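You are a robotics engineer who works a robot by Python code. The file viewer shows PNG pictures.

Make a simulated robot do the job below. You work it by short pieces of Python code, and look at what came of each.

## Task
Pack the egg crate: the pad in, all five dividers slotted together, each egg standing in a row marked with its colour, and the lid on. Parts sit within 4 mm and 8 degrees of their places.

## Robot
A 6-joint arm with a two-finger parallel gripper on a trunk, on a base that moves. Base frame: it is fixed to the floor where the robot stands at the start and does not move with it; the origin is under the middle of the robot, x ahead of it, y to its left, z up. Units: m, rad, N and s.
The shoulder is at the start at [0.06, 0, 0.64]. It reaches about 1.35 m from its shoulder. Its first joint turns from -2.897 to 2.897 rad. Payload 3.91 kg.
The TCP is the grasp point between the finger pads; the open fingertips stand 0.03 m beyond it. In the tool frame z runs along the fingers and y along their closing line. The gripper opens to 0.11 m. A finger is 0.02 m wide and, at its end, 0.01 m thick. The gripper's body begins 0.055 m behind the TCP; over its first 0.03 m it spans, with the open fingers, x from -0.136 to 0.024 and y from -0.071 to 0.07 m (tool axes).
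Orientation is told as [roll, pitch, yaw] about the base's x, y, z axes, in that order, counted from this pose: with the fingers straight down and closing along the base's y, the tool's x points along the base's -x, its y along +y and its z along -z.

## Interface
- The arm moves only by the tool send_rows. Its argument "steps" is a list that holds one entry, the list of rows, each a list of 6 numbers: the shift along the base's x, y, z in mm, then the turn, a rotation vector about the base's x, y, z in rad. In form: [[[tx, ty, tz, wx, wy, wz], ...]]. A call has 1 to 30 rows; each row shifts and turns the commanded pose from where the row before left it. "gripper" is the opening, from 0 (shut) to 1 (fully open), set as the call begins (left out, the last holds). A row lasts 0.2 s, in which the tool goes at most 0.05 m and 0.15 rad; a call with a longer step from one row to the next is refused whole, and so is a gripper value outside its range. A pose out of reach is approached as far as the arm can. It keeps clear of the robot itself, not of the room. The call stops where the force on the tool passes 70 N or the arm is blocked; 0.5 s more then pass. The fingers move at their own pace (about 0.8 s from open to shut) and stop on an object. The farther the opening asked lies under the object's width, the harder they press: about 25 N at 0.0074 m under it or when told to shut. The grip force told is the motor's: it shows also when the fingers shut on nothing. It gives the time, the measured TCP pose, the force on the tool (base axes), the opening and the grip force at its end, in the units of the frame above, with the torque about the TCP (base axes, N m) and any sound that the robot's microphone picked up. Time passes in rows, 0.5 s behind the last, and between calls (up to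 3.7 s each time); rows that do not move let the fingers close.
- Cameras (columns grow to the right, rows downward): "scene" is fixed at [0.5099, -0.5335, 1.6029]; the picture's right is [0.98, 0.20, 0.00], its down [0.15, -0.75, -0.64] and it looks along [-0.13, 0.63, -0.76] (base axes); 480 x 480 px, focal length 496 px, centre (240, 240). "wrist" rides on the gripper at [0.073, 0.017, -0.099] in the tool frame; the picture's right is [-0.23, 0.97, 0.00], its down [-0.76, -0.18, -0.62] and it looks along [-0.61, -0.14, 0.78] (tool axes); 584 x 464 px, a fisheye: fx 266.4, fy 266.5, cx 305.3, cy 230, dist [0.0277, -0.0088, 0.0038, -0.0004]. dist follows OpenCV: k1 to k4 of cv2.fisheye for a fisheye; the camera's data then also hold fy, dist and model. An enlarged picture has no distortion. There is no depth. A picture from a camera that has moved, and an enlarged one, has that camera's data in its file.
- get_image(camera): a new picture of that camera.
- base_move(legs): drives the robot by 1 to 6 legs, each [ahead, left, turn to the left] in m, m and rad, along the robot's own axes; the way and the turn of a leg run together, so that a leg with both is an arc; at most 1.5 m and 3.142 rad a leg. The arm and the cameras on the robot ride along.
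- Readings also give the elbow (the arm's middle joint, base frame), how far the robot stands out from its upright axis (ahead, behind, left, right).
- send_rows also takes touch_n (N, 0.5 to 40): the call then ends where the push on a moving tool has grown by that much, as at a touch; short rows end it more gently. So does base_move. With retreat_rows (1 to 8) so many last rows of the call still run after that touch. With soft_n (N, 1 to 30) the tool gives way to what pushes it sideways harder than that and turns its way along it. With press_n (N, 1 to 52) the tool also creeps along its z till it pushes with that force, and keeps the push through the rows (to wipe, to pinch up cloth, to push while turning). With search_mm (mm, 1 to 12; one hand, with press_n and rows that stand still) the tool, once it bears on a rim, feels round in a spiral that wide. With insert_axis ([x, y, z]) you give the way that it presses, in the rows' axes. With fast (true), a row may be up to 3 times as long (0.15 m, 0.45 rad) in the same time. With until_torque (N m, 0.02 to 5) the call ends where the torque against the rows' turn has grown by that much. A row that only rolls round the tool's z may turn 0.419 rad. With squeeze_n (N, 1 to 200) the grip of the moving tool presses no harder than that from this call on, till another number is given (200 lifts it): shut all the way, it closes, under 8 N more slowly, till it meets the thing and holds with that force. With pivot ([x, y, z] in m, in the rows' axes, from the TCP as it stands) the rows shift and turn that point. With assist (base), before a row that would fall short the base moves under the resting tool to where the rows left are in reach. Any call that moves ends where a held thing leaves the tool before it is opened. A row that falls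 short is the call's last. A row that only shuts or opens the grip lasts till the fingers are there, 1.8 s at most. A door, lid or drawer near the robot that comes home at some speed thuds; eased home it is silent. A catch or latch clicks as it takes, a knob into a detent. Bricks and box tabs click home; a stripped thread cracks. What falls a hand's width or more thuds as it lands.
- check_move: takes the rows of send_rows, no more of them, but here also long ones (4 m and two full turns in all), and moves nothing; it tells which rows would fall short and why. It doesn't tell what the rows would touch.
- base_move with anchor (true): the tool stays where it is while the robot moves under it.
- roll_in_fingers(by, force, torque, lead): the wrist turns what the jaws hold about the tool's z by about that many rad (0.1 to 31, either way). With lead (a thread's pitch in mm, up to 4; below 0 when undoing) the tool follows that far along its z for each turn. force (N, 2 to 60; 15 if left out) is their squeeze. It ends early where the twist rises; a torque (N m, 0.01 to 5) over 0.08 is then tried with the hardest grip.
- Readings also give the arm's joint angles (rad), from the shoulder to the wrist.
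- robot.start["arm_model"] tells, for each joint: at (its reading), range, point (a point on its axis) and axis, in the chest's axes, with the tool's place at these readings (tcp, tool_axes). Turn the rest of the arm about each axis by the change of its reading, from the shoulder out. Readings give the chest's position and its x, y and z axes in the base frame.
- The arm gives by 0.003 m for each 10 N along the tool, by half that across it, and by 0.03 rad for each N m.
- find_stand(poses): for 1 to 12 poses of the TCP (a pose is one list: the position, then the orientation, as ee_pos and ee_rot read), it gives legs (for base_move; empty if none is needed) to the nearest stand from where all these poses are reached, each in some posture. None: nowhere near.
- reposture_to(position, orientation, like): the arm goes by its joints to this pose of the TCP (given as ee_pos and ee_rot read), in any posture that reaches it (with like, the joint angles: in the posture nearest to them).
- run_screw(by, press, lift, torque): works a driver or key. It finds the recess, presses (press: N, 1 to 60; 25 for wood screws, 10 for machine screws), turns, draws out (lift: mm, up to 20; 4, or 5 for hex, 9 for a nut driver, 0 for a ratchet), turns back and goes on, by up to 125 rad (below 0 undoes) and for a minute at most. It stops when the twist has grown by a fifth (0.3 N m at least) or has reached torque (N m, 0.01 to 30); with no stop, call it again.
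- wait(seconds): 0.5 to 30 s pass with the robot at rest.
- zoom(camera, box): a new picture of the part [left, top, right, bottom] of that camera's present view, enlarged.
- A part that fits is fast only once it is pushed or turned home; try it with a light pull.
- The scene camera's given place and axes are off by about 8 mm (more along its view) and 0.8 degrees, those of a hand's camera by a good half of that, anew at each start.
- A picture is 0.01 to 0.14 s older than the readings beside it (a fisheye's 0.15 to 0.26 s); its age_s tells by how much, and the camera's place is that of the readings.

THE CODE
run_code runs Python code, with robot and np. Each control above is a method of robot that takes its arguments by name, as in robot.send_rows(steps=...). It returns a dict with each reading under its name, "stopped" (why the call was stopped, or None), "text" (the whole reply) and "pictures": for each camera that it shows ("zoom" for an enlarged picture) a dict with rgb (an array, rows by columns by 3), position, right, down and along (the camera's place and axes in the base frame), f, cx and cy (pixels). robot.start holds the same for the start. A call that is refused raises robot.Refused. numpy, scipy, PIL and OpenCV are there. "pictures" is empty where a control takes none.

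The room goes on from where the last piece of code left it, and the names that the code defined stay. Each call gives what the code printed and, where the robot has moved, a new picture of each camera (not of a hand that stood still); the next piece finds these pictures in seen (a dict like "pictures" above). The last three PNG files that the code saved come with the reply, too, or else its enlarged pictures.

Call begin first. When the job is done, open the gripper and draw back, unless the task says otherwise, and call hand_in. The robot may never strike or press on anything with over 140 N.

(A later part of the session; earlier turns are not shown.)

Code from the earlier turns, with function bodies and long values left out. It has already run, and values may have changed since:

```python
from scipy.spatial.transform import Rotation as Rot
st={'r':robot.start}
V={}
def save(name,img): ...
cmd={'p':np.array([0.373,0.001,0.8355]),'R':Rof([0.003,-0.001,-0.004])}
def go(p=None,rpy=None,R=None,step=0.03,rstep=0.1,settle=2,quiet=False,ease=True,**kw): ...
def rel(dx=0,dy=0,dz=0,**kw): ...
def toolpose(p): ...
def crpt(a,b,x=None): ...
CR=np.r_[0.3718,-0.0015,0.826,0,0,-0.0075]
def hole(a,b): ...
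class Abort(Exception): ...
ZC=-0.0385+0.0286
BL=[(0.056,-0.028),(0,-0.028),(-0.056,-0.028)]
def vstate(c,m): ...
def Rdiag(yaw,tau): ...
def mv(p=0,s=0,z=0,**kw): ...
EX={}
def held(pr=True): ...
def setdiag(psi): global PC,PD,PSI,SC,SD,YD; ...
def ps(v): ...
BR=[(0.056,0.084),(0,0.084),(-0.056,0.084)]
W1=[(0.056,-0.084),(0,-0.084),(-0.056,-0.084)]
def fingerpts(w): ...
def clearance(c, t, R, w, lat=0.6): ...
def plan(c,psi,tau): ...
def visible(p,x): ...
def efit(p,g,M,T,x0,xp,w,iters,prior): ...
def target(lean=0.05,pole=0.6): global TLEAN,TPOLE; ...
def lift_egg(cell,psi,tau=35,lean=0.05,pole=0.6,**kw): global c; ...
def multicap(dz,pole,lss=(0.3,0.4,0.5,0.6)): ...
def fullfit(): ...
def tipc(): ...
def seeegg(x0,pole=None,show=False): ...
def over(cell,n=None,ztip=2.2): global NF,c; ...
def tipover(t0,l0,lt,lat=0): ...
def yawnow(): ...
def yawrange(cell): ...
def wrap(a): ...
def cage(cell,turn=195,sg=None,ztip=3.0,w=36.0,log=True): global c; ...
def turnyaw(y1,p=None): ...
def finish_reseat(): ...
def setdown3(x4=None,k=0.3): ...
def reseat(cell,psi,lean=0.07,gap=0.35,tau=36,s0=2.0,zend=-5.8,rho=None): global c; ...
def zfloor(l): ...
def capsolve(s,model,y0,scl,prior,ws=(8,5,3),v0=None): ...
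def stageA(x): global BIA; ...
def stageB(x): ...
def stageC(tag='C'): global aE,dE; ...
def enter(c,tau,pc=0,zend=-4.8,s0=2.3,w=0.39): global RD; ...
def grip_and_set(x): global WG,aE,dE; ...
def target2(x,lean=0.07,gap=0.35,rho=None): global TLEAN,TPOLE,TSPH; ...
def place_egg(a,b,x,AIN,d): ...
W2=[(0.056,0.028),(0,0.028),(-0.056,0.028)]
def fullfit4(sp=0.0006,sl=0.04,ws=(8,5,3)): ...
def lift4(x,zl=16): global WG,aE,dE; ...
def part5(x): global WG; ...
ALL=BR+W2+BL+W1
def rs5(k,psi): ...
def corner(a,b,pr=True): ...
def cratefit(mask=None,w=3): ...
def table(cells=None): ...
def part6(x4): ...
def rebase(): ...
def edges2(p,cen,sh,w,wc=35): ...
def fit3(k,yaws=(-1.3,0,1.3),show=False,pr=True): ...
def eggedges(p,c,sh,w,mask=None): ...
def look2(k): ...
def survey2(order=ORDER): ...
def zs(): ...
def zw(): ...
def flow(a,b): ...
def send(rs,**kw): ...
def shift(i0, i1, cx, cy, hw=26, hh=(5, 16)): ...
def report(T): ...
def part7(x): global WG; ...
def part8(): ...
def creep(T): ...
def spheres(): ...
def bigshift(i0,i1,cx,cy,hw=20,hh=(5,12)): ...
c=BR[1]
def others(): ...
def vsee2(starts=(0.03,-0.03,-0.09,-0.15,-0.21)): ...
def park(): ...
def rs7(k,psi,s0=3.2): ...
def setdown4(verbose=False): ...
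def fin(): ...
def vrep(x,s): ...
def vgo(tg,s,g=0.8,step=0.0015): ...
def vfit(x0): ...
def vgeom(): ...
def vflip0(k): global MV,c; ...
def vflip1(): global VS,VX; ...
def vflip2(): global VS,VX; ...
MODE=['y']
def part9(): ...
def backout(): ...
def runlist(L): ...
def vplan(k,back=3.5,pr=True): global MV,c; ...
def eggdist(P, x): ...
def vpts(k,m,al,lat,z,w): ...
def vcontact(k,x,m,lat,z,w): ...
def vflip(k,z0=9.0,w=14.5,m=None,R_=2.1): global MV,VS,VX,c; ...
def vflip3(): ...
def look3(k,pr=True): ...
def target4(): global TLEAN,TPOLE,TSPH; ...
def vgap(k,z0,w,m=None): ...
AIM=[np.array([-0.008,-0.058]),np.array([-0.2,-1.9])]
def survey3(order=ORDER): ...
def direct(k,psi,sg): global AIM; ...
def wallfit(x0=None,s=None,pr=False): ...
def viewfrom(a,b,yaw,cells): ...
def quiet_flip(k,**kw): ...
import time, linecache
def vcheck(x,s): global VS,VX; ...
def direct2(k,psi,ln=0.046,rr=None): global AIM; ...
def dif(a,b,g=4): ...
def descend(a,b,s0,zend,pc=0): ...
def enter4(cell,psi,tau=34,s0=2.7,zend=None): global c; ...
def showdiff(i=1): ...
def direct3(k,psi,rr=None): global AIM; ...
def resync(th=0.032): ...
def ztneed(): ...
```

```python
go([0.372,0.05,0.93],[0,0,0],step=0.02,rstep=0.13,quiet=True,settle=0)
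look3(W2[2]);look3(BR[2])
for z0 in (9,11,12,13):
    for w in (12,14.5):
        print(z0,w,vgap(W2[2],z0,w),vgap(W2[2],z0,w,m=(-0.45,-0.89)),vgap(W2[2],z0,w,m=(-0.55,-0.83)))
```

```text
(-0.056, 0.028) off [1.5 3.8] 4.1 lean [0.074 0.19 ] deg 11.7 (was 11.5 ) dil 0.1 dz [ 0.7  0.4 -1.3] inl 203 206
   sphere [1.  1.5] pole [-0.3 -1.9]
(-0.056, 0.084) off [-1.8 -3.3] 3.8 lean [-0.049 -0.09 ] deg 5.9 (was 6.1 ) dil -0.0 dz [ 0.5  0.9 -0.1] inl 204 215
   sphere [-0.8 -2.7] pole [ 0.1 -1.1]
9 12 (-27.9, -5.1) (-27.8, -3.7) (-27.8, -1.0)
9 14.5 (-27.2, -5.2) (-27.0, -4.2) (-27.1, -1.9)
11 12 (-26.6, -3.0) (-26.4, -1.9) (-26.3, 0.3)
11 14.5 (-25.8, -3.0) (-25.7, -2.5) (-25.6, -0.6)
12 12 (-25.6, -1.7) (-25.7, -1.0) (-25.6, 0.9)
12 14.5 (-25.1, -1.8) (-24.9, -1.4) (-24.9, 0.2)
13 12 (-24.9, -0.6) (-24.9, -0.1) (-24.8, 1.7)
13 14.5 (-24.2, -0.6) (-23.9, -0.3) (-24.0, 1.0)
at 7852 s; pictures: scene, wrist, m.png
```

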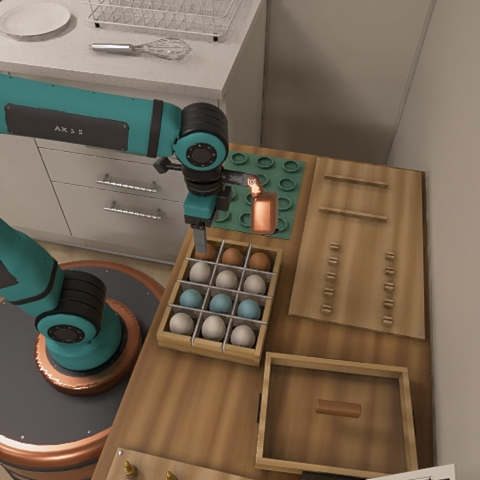

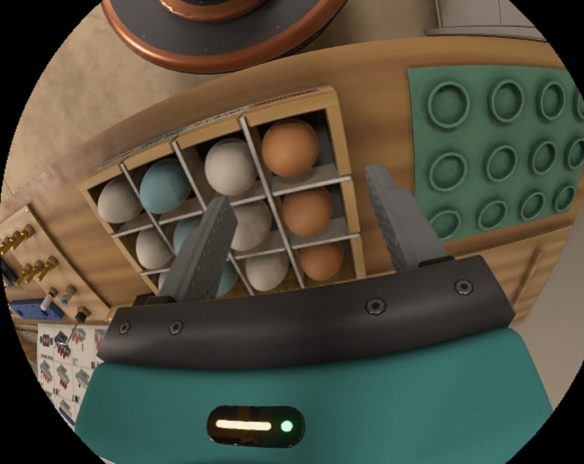

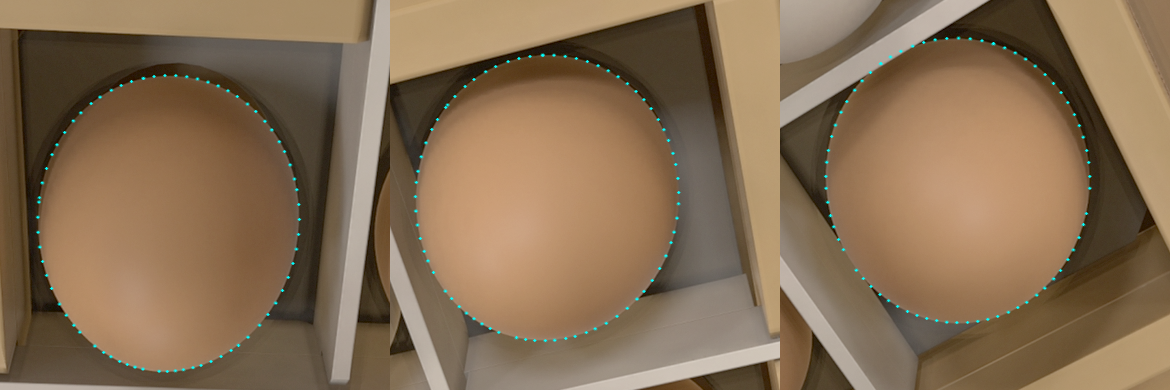

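```python
print(vgap(W2[2],12,13,m=(-0.6,-0.8)))
ok=quiet_flip(W2[2],z0=12,w=13,m=(-0.6,-0.8),R_=2.7); showdiff()
```

```text
(-25.3, 1.8)
== (-0.056, 0.028) m [-0.6 -0.8] pole 1.7 -1.9 contact -25.3 gap 1.8
   touch [-0.4, 0.0, 0.6]
   touch [0.1, 0.0, -0.7]
   touch [0.3, 0.1, -0.3]
   V [-17.4   0.9  14.2] sphere [0.9 0.9] lean [-0.066 -0.001] pole [2.1 0.9] (60, 65) [-0.1 -0.1  0. ]
   pushed 4.3
   V [-12.6   1.   14.6] sphere [3.5 1.8] lean [0.082 0.037] pole [2.  1.1] (56, 62) [ 0.2 -0.   0.3]
(-0.056, 0.028) off [-0.6 -4.1] 4.1 lean [-0.008 -0.083] deg 4.8 (was 5.1 ) dil 0.9 dz [ 0.1 -1.2] inl 132 141
   sphere [-0.3 -3.5] pole [-0.1 -2. ]
   creep px [0.1, 0.0, 0.0, -0.0, -0.0, 1.1, -0.1, -0.0, 0.0, 0.1, 0.1, 0.1] median 0.0 crate [0. 0.]
at 7893 s; pictures: scene, wrist, m.png
```

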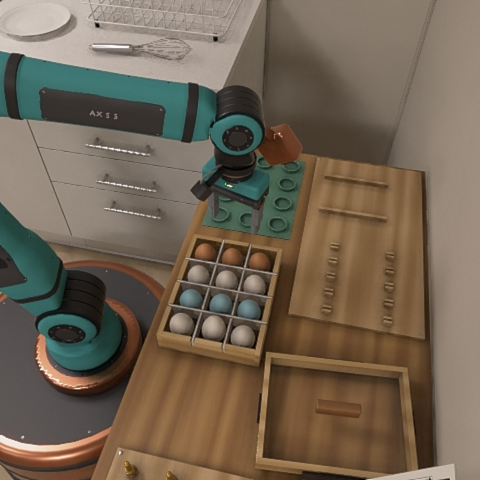

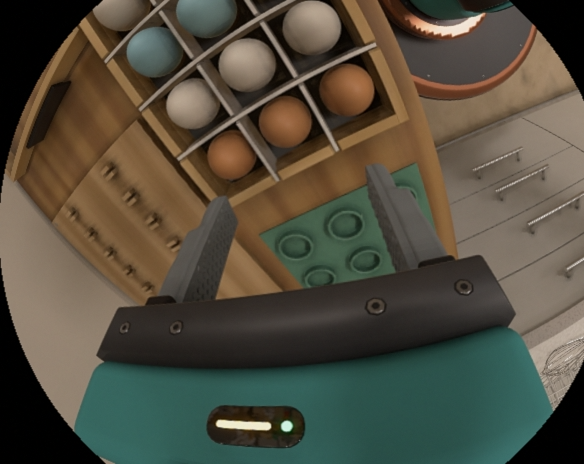

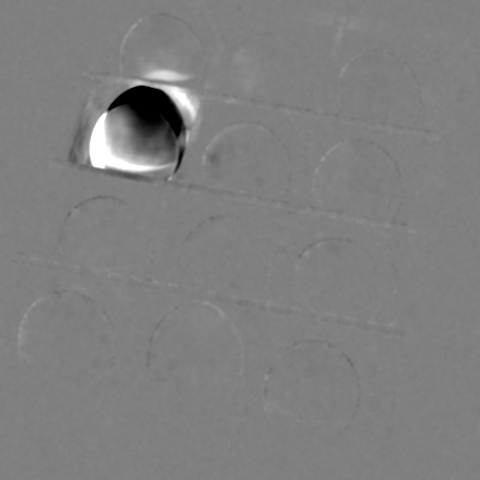

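```python
def predrel(k,psi,lean,sph,dE_=(0.014,-0.0006,0.0314),slean=0.03):
    # egg gripped at tau=34deg with its present lean (p part mostly squeezed out), then turned to the aim
    setdiag(np.radians(psi));x=EX[k];l=ps(x[6:]);l0=PC*l[0]*0.5+SC*(l[1]+slean)
    R0=Rdiag(np.radians(psi),np.radians(34));a0=np.r_[l0,np.sqrt(1-l0@l0)];lean=np.array(lean);a1=np.r_[lean,np.sqrt(1-lean@lean)]
    v=np.cross(a0,a1);Rr=Rot.from_rotvec(v).as_matrix()@R0
    ce=np.r_[np.array(hole(*k))+(np.array(sph)+10.5*lean)/1000,ZC]
    need,gap,who=clearance(k,ce-Rr@np.array(dE_),Rr,41.2,0.3)
    z=max(3.5,need+1.4);_,gap2,who2=clearance(k,ce+[0,0,z/1000]-Rr@np.array(dE_),Rr,41.2,0.3)
    return round(z,1),round(gap,1),round(gap2,1),who2
for k in (W2[2],BL[2],BL[0],BR[1]):
    print(k,'-y',predrel(k,45,(-0.03,-0.052),(-0.55,-2.5)),'+y,-x',predrel(k,45,(-0.025,0.048),(-0.55,1.25)),'+y,+x',predrel(k,45,(0.03,0.048),(0.95,1.25)),'-x,+y',predrel(k,45,(-0.05,0.025),(-1.9,0.2)))
```

```text
(-0.056, 0.028) -y (np.float64(4.0), np.float64(3.0), np.float64(4.6), (-0.056, 0.084)) +y,-x (np.float64(10.1), np.float64(0.3), np.float64(0.8), (-0.056, 0.084)) +y,+x (np.float64(9.1), np.float64(0.3), np.float64(0.2), (-0.056, 0.084)) -x,+y (np.float64(9.1), np.float64(0.4), np.float64(2.5), (-0.056, 0.084))
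(-0.056, -0.028) -y (np.float64(5.0), np.float64(1.9), np.float64(3.7), (-0.056, 0.028)) +y,-x (np.float64(11.4), np.float64(0.4), np.float64(0.7), (-0.056, 0.028)) +y,+x (np.float64(10.4), np.float64(0.4), np.float64(0.5), (-0.056, 0.028)) -x,+y (np.float64(10.4), np.float64(0.4), np.float64(2.3), (-0.056, 0.028))
(0.056, -0.028) -y (np.float64(4.8), np.float64(2.2), np.float64(3.9), (0.056, 0.028)) +y,-x (np.float64(10.8), np.float64(0.4), np.float64(0.6), (0.056, 0.028)) +y,+x (np.float64(9.7), np.float64(0.3), np.float64(0.1), (0.056, 0.028)) -x,+y (np.float64(9.9), np.float64(0.4), np.float64(1.9), (0.056, 0.028))
(0, 0.084) -y (np.float64(4.7), np.float64(1.8), np.float64(3.4), (0.056, 0.084)) +y,-x (np.float64(9.3), np.float64(1.0), np.float64(4.8), (0.056, 0.084)) +y,+x (np.float64(8.4), np.float64(0.4), np.float64(1.0), (0.056, 0.084)) -x,+y (np.float64(8.3), np.float64(2.9), np.float64(6.4), (0.056, 0.084))
at 7893 s; pictures: none, as the robot has not moved
```

```python
def direct4(k,lean,sph,psi=45):
    global AIM
    AIM=[np.array(lean,float),np.array(sph,float)]
    MODE[0]='set';t0=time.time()
    try: rs7(k,psi);ok=True
    except Abort as e_:
        print('ABORT',e_);ok=False
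        if str(e_)=='shallow': backout()
    print('   wall',round(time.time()-t0),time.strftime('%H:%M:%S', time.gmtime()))
    if ok: showdiff()
    return ok
direct4(W2[2],(-0.044,0.024),(-1.8,-0.1))
```

```text
== (-0.056, 0.028) 45
section [-3.1  3.2] lean [-0.05  0.06]
   corner p,s,z [-1.4  6.5 31.3] crate [ 0.3712 -0.0028  0.8253 -0.0049]
   A bias p,z [-0.49  0.23] (25, 30)
   in [[-1.3, 3.0, 1.1], [-0.5, 3.3, -0.9, 'S', [0.7, 0.4, -0.2]], [-0.2, 3.9, -2.9], [-0.2, 3.8, -4.5], [0.5, 4.0, -4.8], [-0.5, 3.4, -5.5]] 0.0399
   B sphere [-0.96  1.77] was [-2.31  2.67] lean [0.024 0.121] was [-0.053  0.064] (20, 26)
   w 0.0369 0.0369 6.5 [-0.29, -0.09, -0.38]
   full: shift p,s,z [-0.04  0.68  0.23] lean change p,s [ 0.008 -0.008] inl 62 67
   full: shift p,s,z [-0.01 -0.01  0.01] lean change p,s [0.006 0.001] inl 55 70
   zt 4.3 gap 1.8 tries 12 off xy [0.14 0.11] z 4.5 lean [-0.047  0.021]
(-0.056, 0.028) off [-0.8  3.1] 3.2 lean [0.003 0.129] deg 7.4 (was 7.3 ) dil 1.0 dz [-0.3 -1.7] inl 142 144
   sphere [-0.6  1.4] pole [-0.6 -0.9]
   creep px [0.0, -0.0, -0.0, -0.0, -0.0, -0.9, -0.1, -0.1, -0.0, 0.1, 0.0, 0.0] median 0.0 crate [ 0. -0.]
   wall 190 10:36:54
at 7952 s; pictures: scene, wrist, m.png
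```

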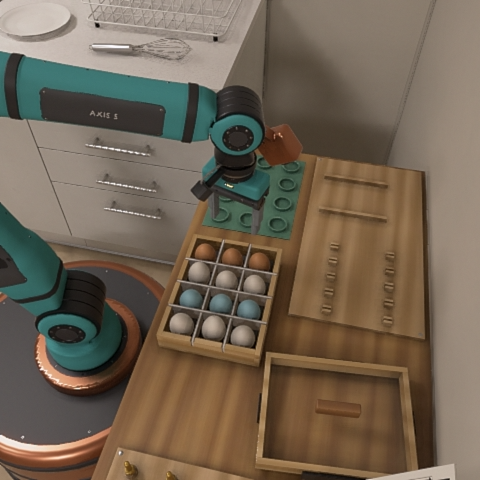

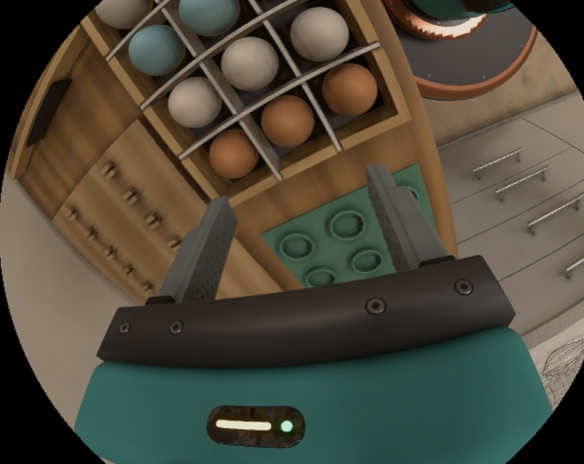

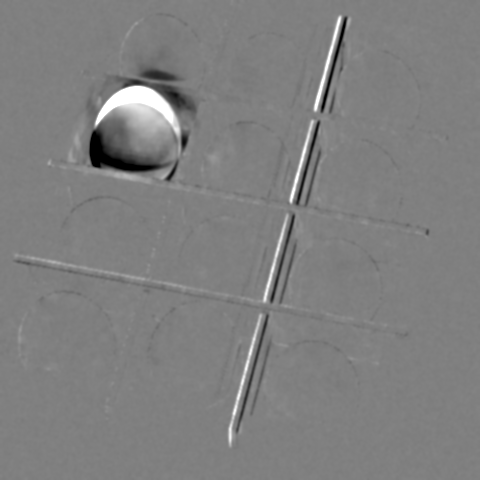

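```python
go([0.372,0.05,0.93],[0,0,0],step=0.02,rstep=0.13,quiet=True,settle=1)
look3(W2[2])
print(plan(W2[2],np.radians(-45),np.radians(34)),predrel(W2[2],-45,(-0.028,0.052),(-0.45,1.1)))
print(plan(BL[2],np.radians(45),np.radians(34)),predrel(BL[2],45,(-0.025,0.05),(-0.45,1.35)),predrel(BL[2],45,(0.03,0.048),(1.1,1.35)))
```

```text
(-0.056, 0.028) off [-1.1  3.2] 3.3 lean [-0.     0.129] deg 7.4 (was 7.3 ) dil 0.3 dz [ 0.2  0.2 -0.5] inl 203 207
   sphere [-0.8  1.5] pole [-0.8 -0.8]
(array([2.4, 3. ]), array([0.09, 0.09]), array([0. , 9.9]), (-0.056, 0.084), 'every row is in reach') (np.float64(4.9), np.float64(7.2), np.float64(9.4), (0, 0.028))
(array([-4.4,  3.1]), array([-0.14,  0.08]), array([ 0. , 10.7]), (0, -0.028), 'every row is in reach') (np.float64(11.5), np.float64(1.9), np.float64(7.0), (-0.056, 0.028)) (np.float64(10.4), np.float64(1.5), np.float64(6.1), (-0.056, 0.028))
at 7970 s; pictures: scene, wrist, m.png
```

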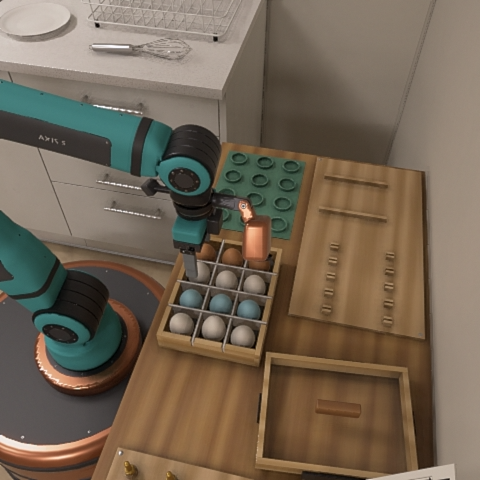

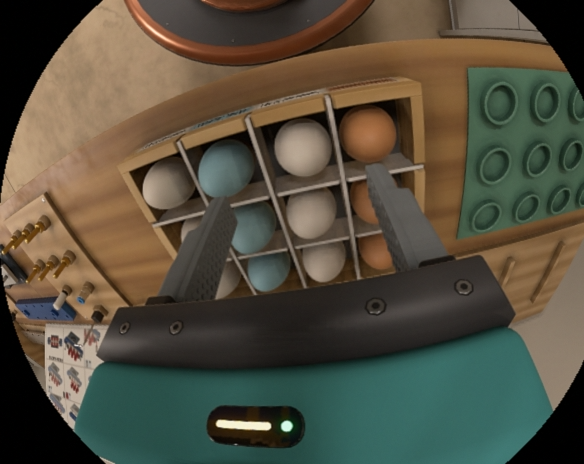

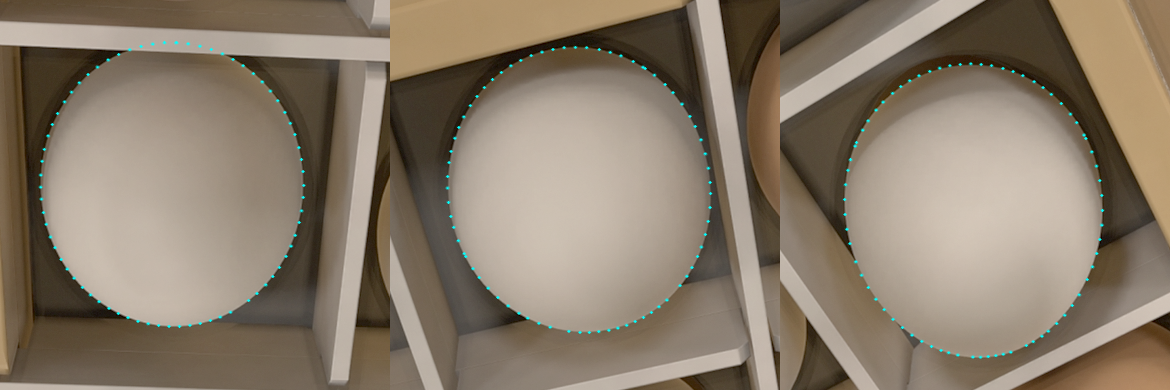

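```python
direct4(W2[2],(-0.028,0.05),(-0.5,1.15),psi=-45)
```

```text
== (-0.056, 0.028) -45
section [2.4 3. ] lean [0.09 0.09]
   corner p,s,z [-0.4  3.7 32.1] crate [ 0.3708 -0.0034  0.8263 -0.0029]
   A bias p,z [0.34 1.12] (14, 26)
   in [[0.3, 3.4, 1.2], [-0.2, 4.0, -1.1], [0.3, 4.7, -4.7], [0.5, 3.3, -5.7]] 0.0391
   B sphere [-0.46  1.58] was [0.48 1.6 ] lean [0.051 0.083] was [0.091 0.091] (18, 32)
   w 0.0381 0.0381 3.9 [-0.01, -0.21, -0.4]
   full: shift p,s,z [-0.17  0.92  0.49] lean change p,s [0.029 0.026] inl 64 70
   full: shift p,s,z [0.05 0.1  0.06] lean change p,s [-0.001 -0.004] inl 57 66
   zt 6.0 gap 9.5 tries 12 off xy [-0.29  0.1 ] z 5.7 lean [-0.027  0.046]
(-0.056, 0.028) off [0.5 2.8] 2.9 lean [0.032 0.104] deg 6.2 (was 6.3 ) dil 0.8 dz [-0.2 -1.1] inl 143 144
   sphere [0.4 1.4] pole [-0.1 -0.5]
   creep px [0.0, 0.0, 0.0, -0.0, -0.0, -0.8, -0.1, -0.0, 0.1, 0.1, 0.0, 0.1] median 0.0 crate [0. 0.]
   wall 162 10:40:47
at 8026 s; pictures: scene, wrist, m.png
```

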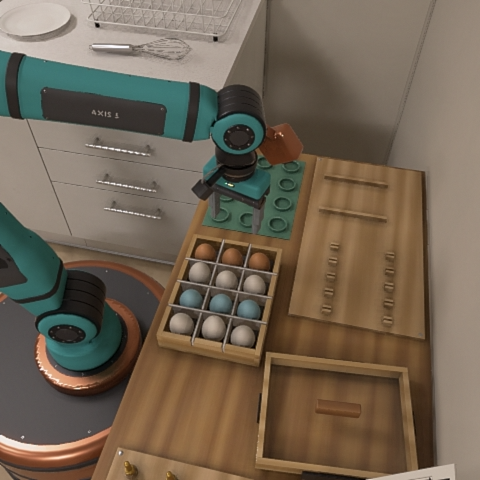

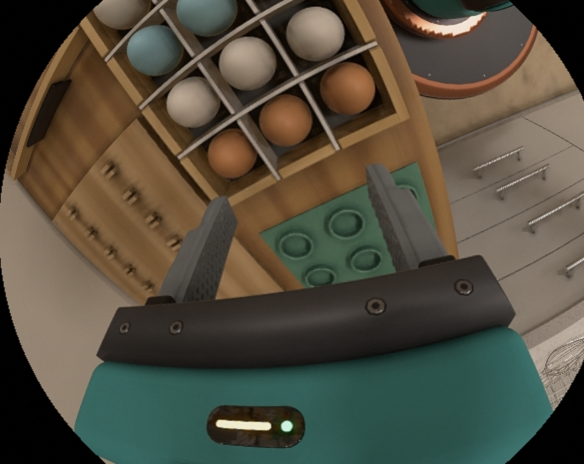

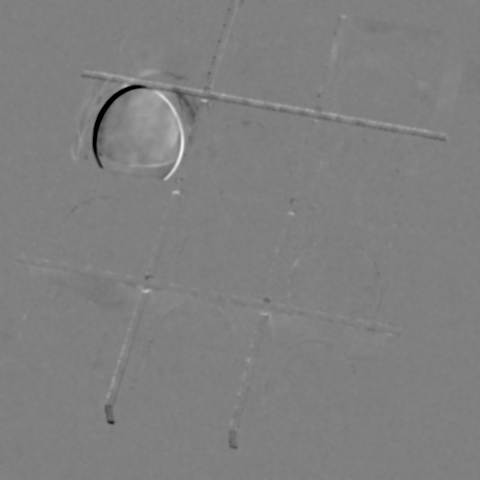

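```python
go([0.372,0.05,0.93],[0,0,0],step=0.02,rstep=0.13,quiet=True,settle=0)
look3(BL[2]); direct4(BL[2],(0.032,0.044),(1.1,1.5))
```

```text
(-0.056, -0.028) off [ 0.2 -4.8] 4.8 lean [ 0.047 -0.175] deg 10.4 (was 10.5 ) dil 0.2 dz [ 0.2  0.2 -0.2] inl 204 208
   sphere [-0.2 -3.3] pole [-1.1 -0.1]
== (-0.056, -0.028) 45
section [-4.7  3.2] lean [-0.16  0.09]
   corner p,s,z [-3.1  5.7 30.1] crate [ 0.3701 -0.0034  0.8267 -0.0031]
   A bias p,z [-0.72 -0.23] (28, 28)
   in [[-1.5, 3.5, 2.2], [-1.8, 2.8, 0.7, 'S', [-0.3, -0.5, -0.2]], [-1.3, 2.3, 0.6, 'S', [0.3, 0.7, -0.2]], [-1.5, 2.6, -1.0, 'S', [-0.3, -0.7, -0.2]]] 0.0391
ABORT shallow
(-0.056, -0.028) off [-0.2 -4.7] 4.7 lean [ 0.058 -0.294] deg 17.2 (was 17.2 ) dil 0.1 dz [-0.2 -0.4] inl 134 138
   creep px [0.0, 0.0, 0.0, 0.0, -0.0, -1.1, -0.0, -0.0, -0.1, 0.0, 0.1, 0.1] median 0.0 crate [0. 0.]
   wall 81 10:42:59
at 8075 s; pictures: scene, wrist, m.png
```

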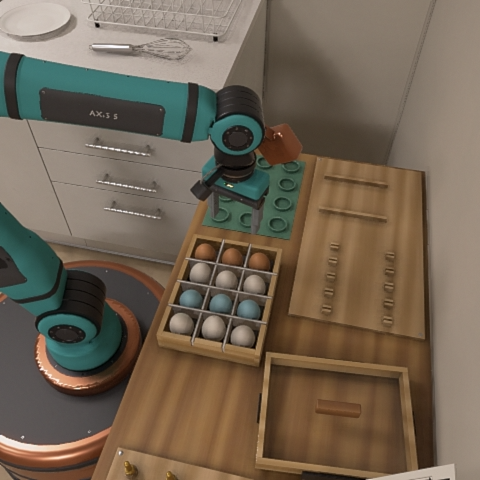

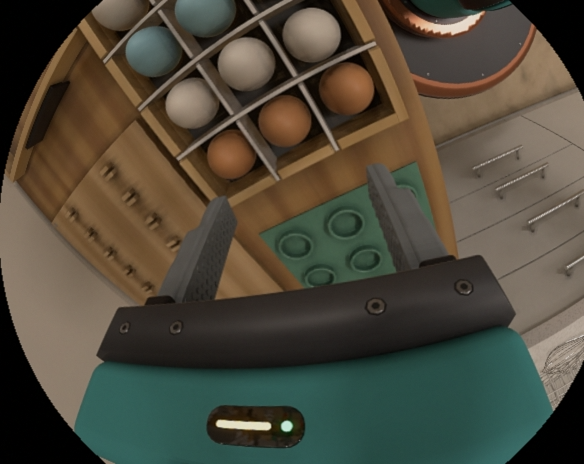

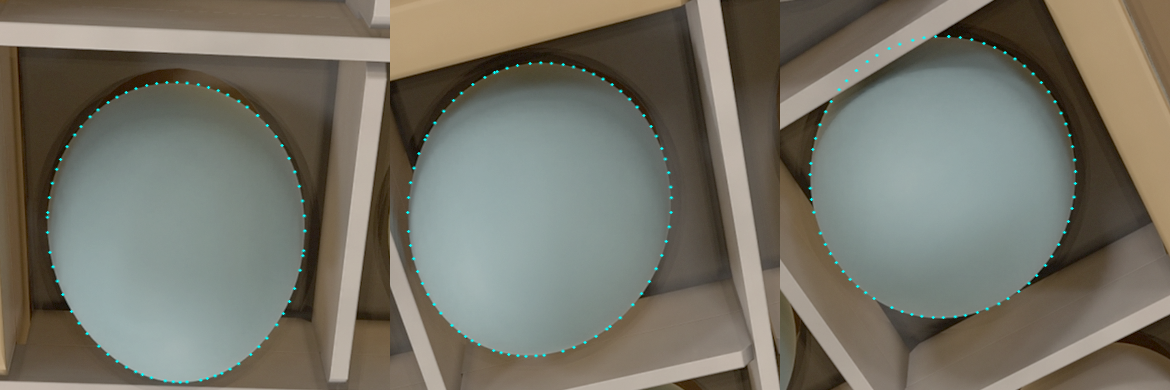

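```python
showdiff()
go([0.372,0.05,0.93],[0,0,0],step=0.02,rstep=0.13,quiet=True,settle=0)
look3(BL[2]);look3(W1[2]);showdiff()
for z0 in (9,11,13):
    for w in (12,14.5):
        print(z0,w,[vgap(BL[2],z0,w,m=m_) for m_ in ((-0.2,0.98),(-0.38,0.92),(-0.5,0.87),(-0.6,0.8))])
```

```text
(-0.056, -0.028) off [-0.2 -4.5] 4.5 lean [ 0.06  -0.292] deg 17.1 (was 17.1 ) dil 0.0 dz [-0.2 -0.2 -0.2] inl 207 210
   sphere [-0.8 -1.8] pole [-1.8  3.5]
(-0.056, -0.084) off [-2.1 -2.9] 3.6 lean [-0.128 -0.115] deg 9.9 (was 10.7 ) dil -1.3 dz [ 2.3  2.  -6. ] inl 206 214
   sphere [-1. -2.] pole [1.3 0.1]
9 12 [(-29.7, 1.6), (-29.4, -0.2), (-29.1, 0.8), (-28.6, 2.9)]
9 14.5 [(-28.9, 2.2), (-28.8, -0.1), (-28.5, 0.3), (-28.1, 2.1)]
11 12 [(-28.3, 3.9), (-28.1, 2.0), (-27.8, 2.5), (-27.6, 4.2)]
11 14.5 [(-27.6, 4.4), (-27.4, 2.1), (-27.1, 2.2), (-26.7, 3.6)]
13 12 [(-26.4, 6.6), (-26.5, 4.4), (-26.3, 4.5), (-25.8, 5.8)]
13 14.5 [(-25.7, 7.1), (-25.6, 4.7), (-25.6, 4.2), (-25.1, 5.2)]
at 8108 s; pictures: scene, wrist, m.png
```

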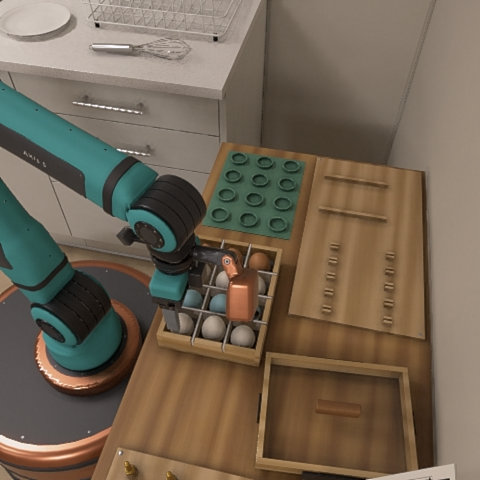

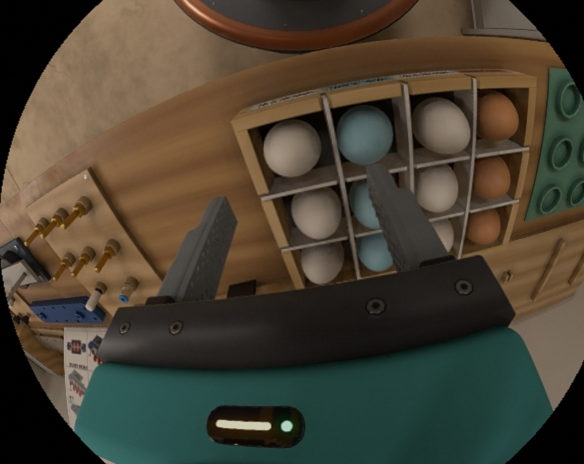

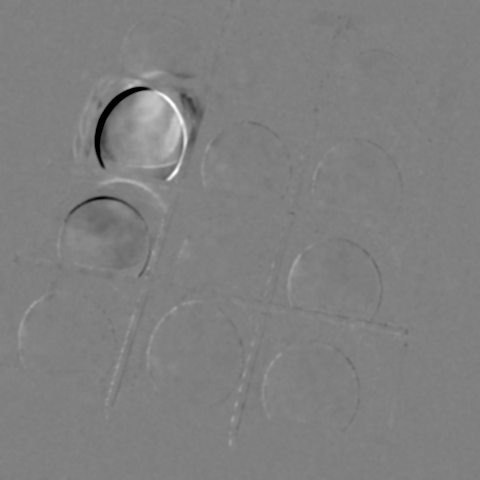

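```python
def vslide(k,z0=9.5,w=14.5,m=None,R_=1.8,goal=0.04,want=0.0):
    global c,MV,VX,VS
    c=k;x=EX[c].copy();m=MV=-x[6:]/np.linalg.norm(x[6:]) if m is None else np.array(m)/np.linalg.norm(m)
    n=np.array([-m[1],m[0]]);h=np.array(hole(*c));pole=(x[:2]-h)*1000-28.5*x[6:];pm,pn=pole@m,pole@n+(x[6:]@n)*(38.6+z0)
    ct=vcontact(k,x,m,pn,z0,w)+1.1
    gap=min(eggdist(vpts(k,m,ct-3,pn,z0,w),EX[j]).min() for j in ALL if j!=k)
    yaw=np.arctan2(-m[1],-m[0]);print('==',k,'m',np.round(m,2),'pole',round(pm,1),round(pn,1),'contact',round(ct,1),'gap',round(gap,1))
    if abs(yaw)>2.82 or gap<0.8: raise Abort('no room')
    tg=crpt(*(h+((ct-3)*m+pn*n)/1000))
    go([cmd['p'][0],cmd['p'][1],0.92],[0,0,0],step=0.012,rstep=0.13,settle=0,quiet=True)
    go([tg[0],tg[1],0.91],[0,0,yaw+CR[5]],gripper=w/110,step=0.02,rstep=0.12,settle=3,quiet=True)
    if resync(): raise Abort('pose')
    rebase();go([tg[0],tg[1],0.889],step=0.008,settle=3,quiet=True)
    s=vstate(c,m);s=vgo([ct-3,pn,23],s,0.85,0.004);s=vgo([ct-3,pn,max(15,z0+5)],s,0.8,0.003)
    s=vgo([ct-2.3,pn,z0+0.3],s);x=vfit(x);vrep(x,s);l0=x[6:]@m
    for i in range(24):
        lm,ln=x[6:]@m,x[6:]@n;VS=s
        if vfit.q[0]<45 or abs(ln)>0.11 or abs(lm)>0.36 or s[0]>ct+22:
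            VX=x if vfit.q[0]>=45 else EX[c].copy();save('m',vfit.im);print('   !! lost',vfit.q,np.round(x[6:],3));raise Abort('lost')
        if lm>goal: break
        sp=((x[:2]-h)*1000-10.5*x[6:])@m;room=max(0,R_+0.5-sp)/18
        dl=min(0.055 if lm<-0.12 else 0.045,goal+0.014-lm);lat=0
        touching=s[0]>ct+1 or lm>l0+0.02
        if touching and lm>-0.2:
            lat=-np.clip((ln-(want if lm>-0.06 else 0))*22,-0.7,0.7)
            if lm>-0.08 and abs(ln-want)>0.022: dl=min(dl,0.008)
        d=dl*(17.5+z0)+min(dl,room)*18
        if not touching: d=min(2.4,max(d,ct-s[0]+0.5));lat=pn-s[1]
        zz=z0+max(0,lm+dl-l0)*15.5 if touching else z0
        s1=vgo([s[0]+d,s[1]+lat,zz],s,0.8,0.0008)
        xp=x.copy();dd=max(0,s1[0]-max(ct,s[0]))/(35.5+z0);xp[6:]+=m*dd;xp[:2]+=m*dd*(0.0285 if room>0.01 else 0.0105);s=s1
        x=vfit(xp);vrep(x,s)
    VX,VS=x,s;save('m',vfit.im)
    if x[6:]@m<0.012: raise Abort('not over')
    vflip3()
try: vslide(BL[2],m=(-0.22,0.975),R_=1.8,want=0.01); showdiff()
except Abort as e_: print('ABORT',e_)
```

```text
== (-0.056, -0.028) m [-0.22  0.98] pole 3.8 1.3 contact -28.5 gap 2.6
   V [-30.5  -0.2  10.4] sphere [-1.5  1. ] lean [-0.297  0.006] pole [3.8 0.9] (66, 72) [-0.3  0.2 -0.2]
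   V [-29.7   0.8  10. ] sphere [-1.5  1. ] lean [-0.299  0.007] pole [3.9 0.9] (67, 72) [-0.3  0.1  0.3]
   V [-27.2   1.7   9.6] sphere [-1.3  1. ] lean [-0.296  0.007] pole [4.  0.9] (64, 71) [ 0.4 -0.2  0.6]
   V [-25.5   2.   10.3] sphere [-0.8  1.2] lean [-0.265  0.013] pole [4. 1.] (70, 72) [ 0.1 -0.1 -0. ]
   V [-23.9   2.1  10.1] sphere [0.3 1.1] lean [-0.21   0.011] pole [4.1 0.9] (70, 70) [0.2 0.3 0. ]
   V [-22.9   1.9  12.8] sphere [-1.4  1.2] lean [-0.306  0.014] pole [4.1 1. ] (62, 68) [ 0.2 -0.1  0.2]
   touch [0.3, 0.4, 0.3]
   V [-22.8   2.5  12.9] sphere [-1.4  1.3] lean [-0.304  0.025] pole [4.1 0.9] (65, 68) [0 0 0]
   touch [-0.1, -0.1, -0.9]
   V [-22.4   2.2  13. ] sphere [-1.4  1.2] lean [-0.307  0.02 ] pole [4.2 0.9] (60, 67) [0 0 0]
   touch [0.2, -0.3, 0.5]
   V [-22.5   1.7  12.8] sphere [-1.4  1.1] lean [-0.314  0.012] pole [4.3 0.9] (63, 67) [0 0 0]
   touch [-0.3, 0.4, 2.4]
   V [-22.9   1.7  12.5] sphere [-1.3  1.2] lean [-0.321  0.011] pole [4.5 1. ] (62, 68) [0 0 0]
   touch [1.0, 0.7, 0.5]
   V [-21.4   1.8  13. ] sphere [-0.7  1.3] lean [-0.316  0.021] pole [5.  0.9] (56, 65) [0 0 0]
   touch [0.4, 0.4, -0.7]
   V [-21.8   1.6  12.9] sphere [-0.9  1.2] lean [-0.319  0.011] pole [4.8 1. ] (59, 65) [0 0 0]
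   touch [0.9, -0.4, 0.5]
   V [-21.8   2.3  13. ] sphere [-0.9  1.3] lean [-0.317  0.017] pole [4.8 1. ] (59, 65) [0 0 0]
   touch [0.4, 0.6, 0.1]
   V [-22.3   1.8  12.8] sphere [-1.1  1.2] lean [-0.321  0.005] pole [4.7 1.1] (62, 65) [0 0 0]
   touch [0.3, 0.5, 0.1]
   V [-21.8   1.5  12.9] sphere [-1.   1.1] lean [-0.325  0.003] pole [4.9 1.1] (61, 66) [0 0 0]
   touch [0.3, -0.1, -0.1]
   V [-22.2   1.8  12.8] sphere [-1.1  1.2] lean [-0.329  0.003] pole [4.8 1.2] (62, 65) [0 0 0]
   touch [0.6, 1.6, 2.1]
   V [-22.4   2.3  12.9] sphere [-1.1  1.4] lean [-0.333  0.008] pole [4.9 1.2] (64, 65) [0 0 0]
   touch [0.3, 0.2, 1.0]
   V [-22.3   1.9  12.8] sphere [-1.   1.2] lean [-0.327  0.001] pole [4.9 1.2] (61, 65) [0 0 0]
   touch [0.5, 0.8, 0.5]
   V [-22.3   2.4  12.8] sphere [-0.9  1.4] lean [-0.329  0.01 ] pole [5.  1.2] (62, 66) [0 0 0]
   touch [-0.1, -0.2, 0.1]
   V [-21.6   2.1  12.9] sphere [-0.7  1.4] lean [-0.328  0.008] pole [5.2 1.2] (59, 66) [0 0 0]
   touch [0.1, 0.0, 0.0]
   V [-21.8   1.9  12.9] sphere [-0.7  1.3] lean [-0.333  0.002] pole [5.3 1.3] (60, 66) [0 0 0]
   touch [1.1, -0.1, 3.0]
   V [-22.    2.2  12.8] sphere [-0.8  1.4] lean [-0.336  0.003] pole [5.3 1.4] (58, 65) [0 0 0]
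   touch [0.1, 0.3, 2.1]
   V [-22.3   2.   12.6] sphere [-0.8  1.5] lean [-0.337  0.003] pole [5.3 1.5] (59, 65) [0 0 0]
   touch [0.2, -0.1, 0.0]
   V [-22.5   1.8  12.5] sphere [-0.7  1.5] lean [-0.339  0.007] pole [5.4 1.4] (58, 66) [0 0 0]
   touch [-0.2, 0.5, 0.4]
   V [-22.7   1.8  12.5] sphere [-0.7  1.5] lean [-0.337  0.007] pole [5.4 1.4] (59, 67) [0 0 0]
ABORT not over
at 8148 s; pictures: scene, wrist, m.png
```

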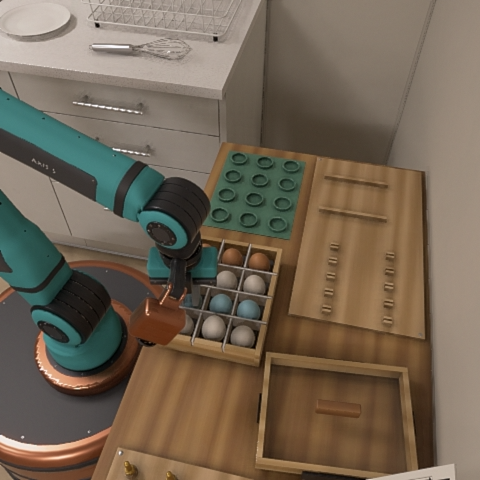

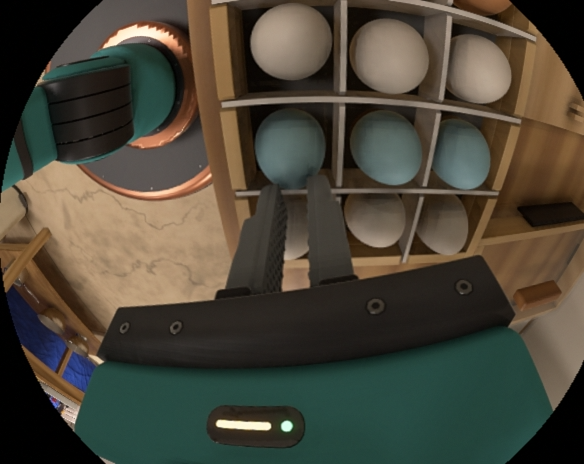

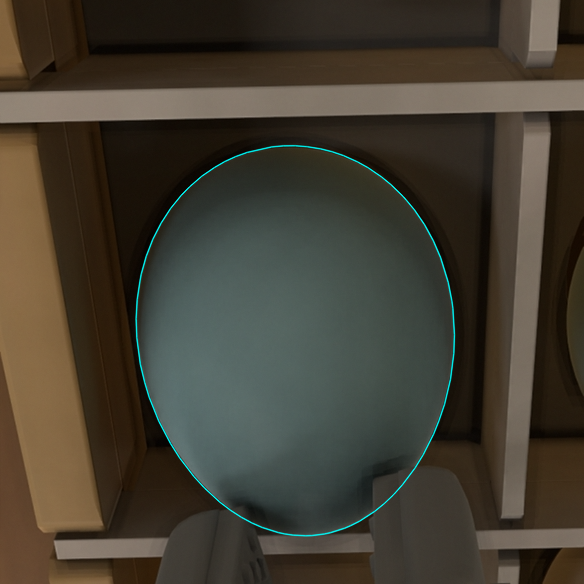

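```python
rebase(); rel(dz=3,step=0.0015,ease=False,quiet=True,settle=0); vflip3(); showdiff()
```

```text
(-0.056, -0.028) off [-0.8 -4.4] 4.5 lean [ 0.065 -0.332] deg 19.4 (was 19.4 ) dil -0.0 dz [-0.1 -0.6] inl 134 138
   sphere [-1.5 -1.3] pole [-2.7  4.7]
   creep px [-0.0, 0.0, 0.0, -0.1, -0.0, 0.1, 0.0, -0.1, 0.1, 0.1, 0.1, -0.0] median 0.0 crate [0. 0.]
at 8167 s; pictures: scene, wrist, m.png
```

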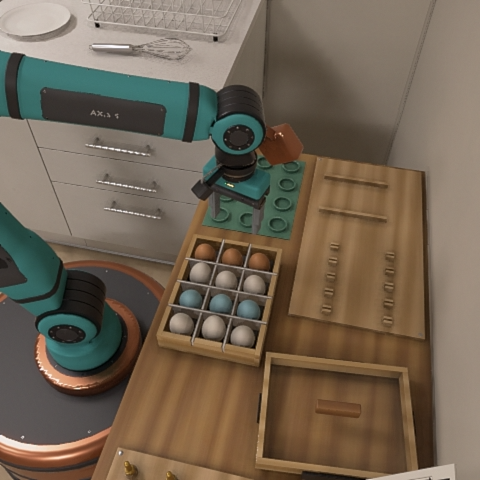

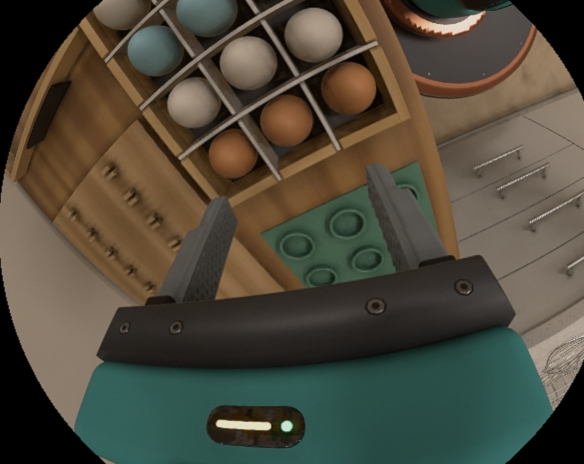

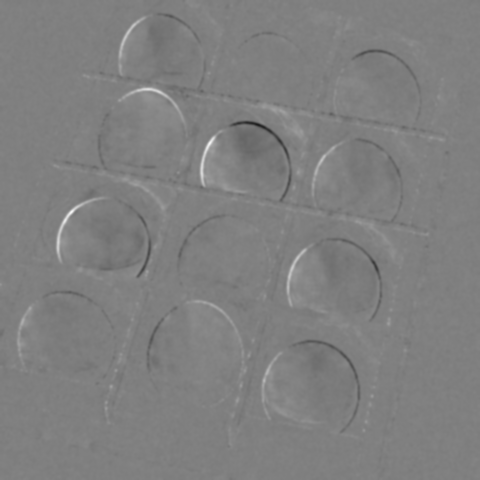

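```python
def descend(a,b,s0,zend,pc=0):
    q=corner(a,b,pr=False);log=[];narrow=False;ns=0
    for i in range(6):   # centre while still clear
        if abs(q[0]-pc*0.35)<0.5 and abs(q[1]-s0)<0.5 and q[2]<2.2: break
        mv((pc*0.35-q[0])*0.6,(s0-q[1])*0.55,(1.0-q[2])*0.75,step=0.0015,touch_n=1.6,ease=False,quiet=True);q=corner(a,b,pr=False)
    log.append(np.round(q,1).tolist())
    for i in range(8):
        dz=max(-3.6 if q[2]>-1.5 else -2.4,(zend-q[2])*0.85);kw={}
        if q[2]<-1.2 and (abs(q[0])>0.9 or abs(q[1]-s0)>0.8): dz*=0.15
        if not narrow and q[2]<-1.5: kw=dict(gripper=0.357);narrow=True
        r=mv(-q[0]*0.6,(s0-q[1])*0.5,dz,step=0.0013,touch_n=1.6,ease=False,settle=1,quiet=True,**kw)
        q=corner(a,b,pr=False);log.append(np.round(q,1).tolist()+(['S',r['contact_force']] if r['stopped'] else []))
        ns+=bool(r['stopped'])
        if (r['stopped'] and q[2]<zend+1.2) or q[2]<zend+0.6 or ns>=3: break
    print('   in',log,st['r']['grip_width']);return q
go([0.372,0.05,0.93],[0,0,0],step=0.02,rstep=0.13,quiet=True,settle=0)
print(plan(BL[2],np.radians(45),np.radians(34)))
direct4(BL[2],(0.032,0.044),(1.1,1.5))
```

```text
(array([-4.4,  4.2]), array([-0.28,  0.19]), array([ 0. , 10.7]), (0, -0.028), 'every row is in reach')
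== (-0.056, -0.028) 45
section [-4.4  4.2] lean [-0.28  0.19]
   corner p,s,z [-4.2  3.5 30.1] crate [ 0.3698 -0.0038  0.8254 -0.0037]
   A bias p,z [-0.75 -0.61] (28, 31)
   in [[-1.4, 3.6, 0.6], [-1.0, 3.7, -0.8, 'S', [1.0, -0.7, 0.4]], [-1.0, 3.6, -1.3, 'S', [0.4, 0.0, 0.0]], [-0.8, 3.3, -1.0, 'S', [0.1, -0.5, 0.3]]] 0.0424
ABORT shallow
(-0.056, -0.028) off [-1.4 -4.3] 4.5 lean [ 0.052 -0.347] deg 20.1 (was 20.0 ) dil 0.1 dz [-0.1 -1.6] inl 132 140
   creep px [-0.2, -0.1, -0.1, -0.2, -0.1, -0.0, -0.2, -0.2, 0.1, -0.1, 0.4, 0.7] median -0.1 crate [-1.  -0.1]
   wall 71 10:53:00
at 8200 s; pictures: scene, wrist, 10810_zoom.png, 10813_zoom.png, 10815_zoom.png
```

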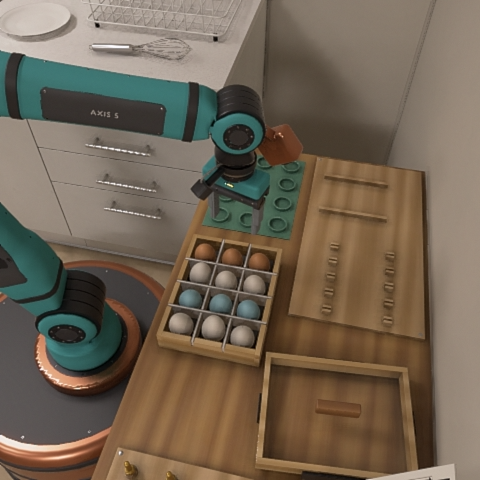

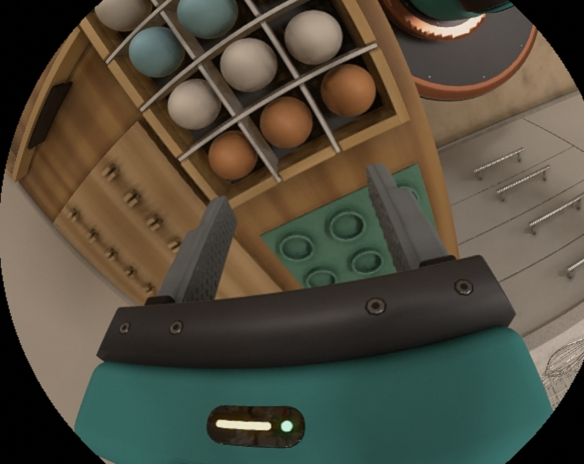

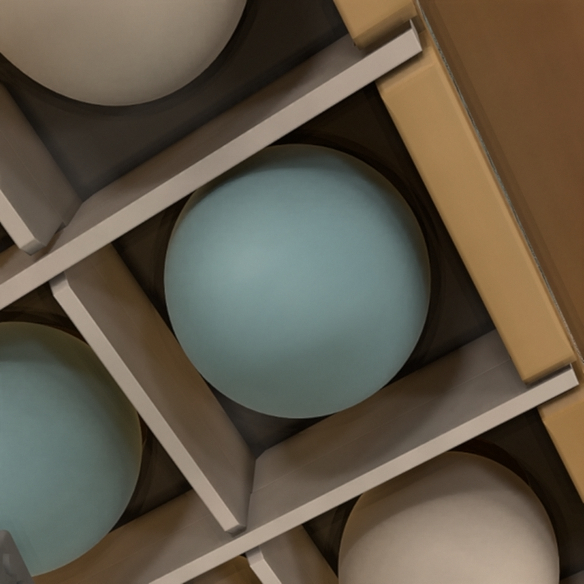

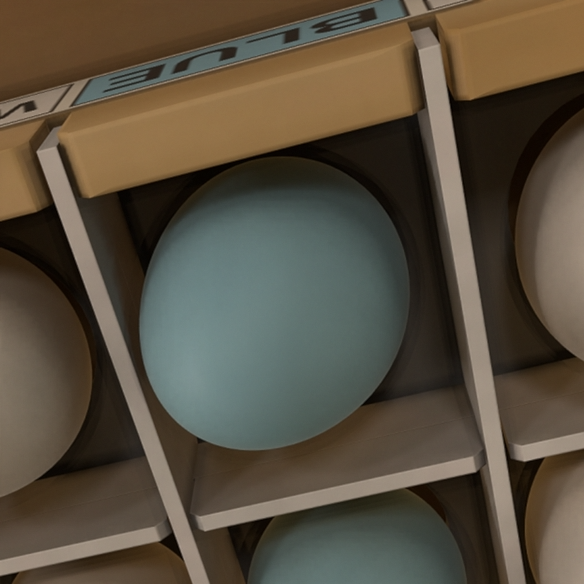

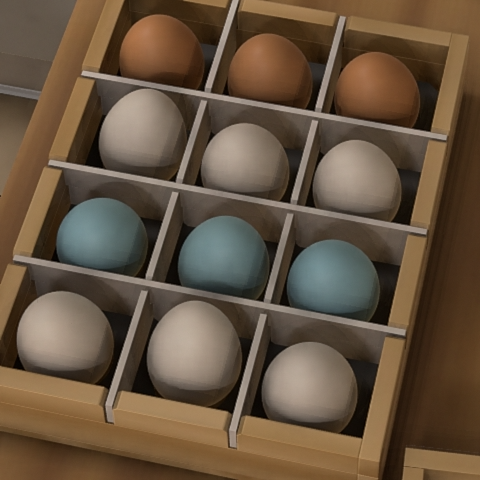

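```python
showdiff()
go([0.372,0.05,0.93],[0,0,0],step=0.02,rstep=0.13,quiet=True,settle=0)
print(plan(BL[2],np.radians(135),np.radians(34)),predrel(BL[2],135,(0.04,0.046),(1.0,1.45)),predrel(BL[2],135,(0.048,-0.052),(0.95,-2.8)))
for z0 in (5,7,9):
    for w in (14.5,18):
        print(z0,w,[vgap(BL[2],z0,w,m=m_) for m_ in ((0.25,0.97),(0.1,1),(0,1),(-0.15,0.98))])
```

```text
(array([4.6, 3.9]), array([0.21, 0.28]), array([ 0. , 11.5]), (-0.056, 0.028), 'every row is in reach') (np.float64(13.8), np.float64(1.0), np.float64(4.1), (-0.056, 0.028)) (np.float64(9.0), np.float64(5.8), np.float64(8.4), (-0.056, 0.028))
5 14.5 [(-31.0, -1.3), (-31.1, -0.1), (-31.1, 0.4), (-30.9, -1.1)]
5 18 [(-30.2, -0.7), (-30.0, 1.4), (-30.0, 1.7), (-29.9, -0.3)]
7 14.5 [(-30.3, 0.5), (-30.2, 1.9), (-30.1, 2.1), (-30.0, 0.8)]
7 18 [(-29.2, 1.3), (-28.9, 3.3), (-28.8, 3.6), (-28.8, 1.6)]
9 14.5 [(-29.2, 2.6), (-29.1, 3.9), (-28.9, 4.2), (-28.9, 2.8)]
9 18 [(-28.0, 3.4), (-27.7, 5.5), (-27.6, 5.7), (-27.6, 3.7)]
at 8203 s; pictures: scene, wrist, m.png
```

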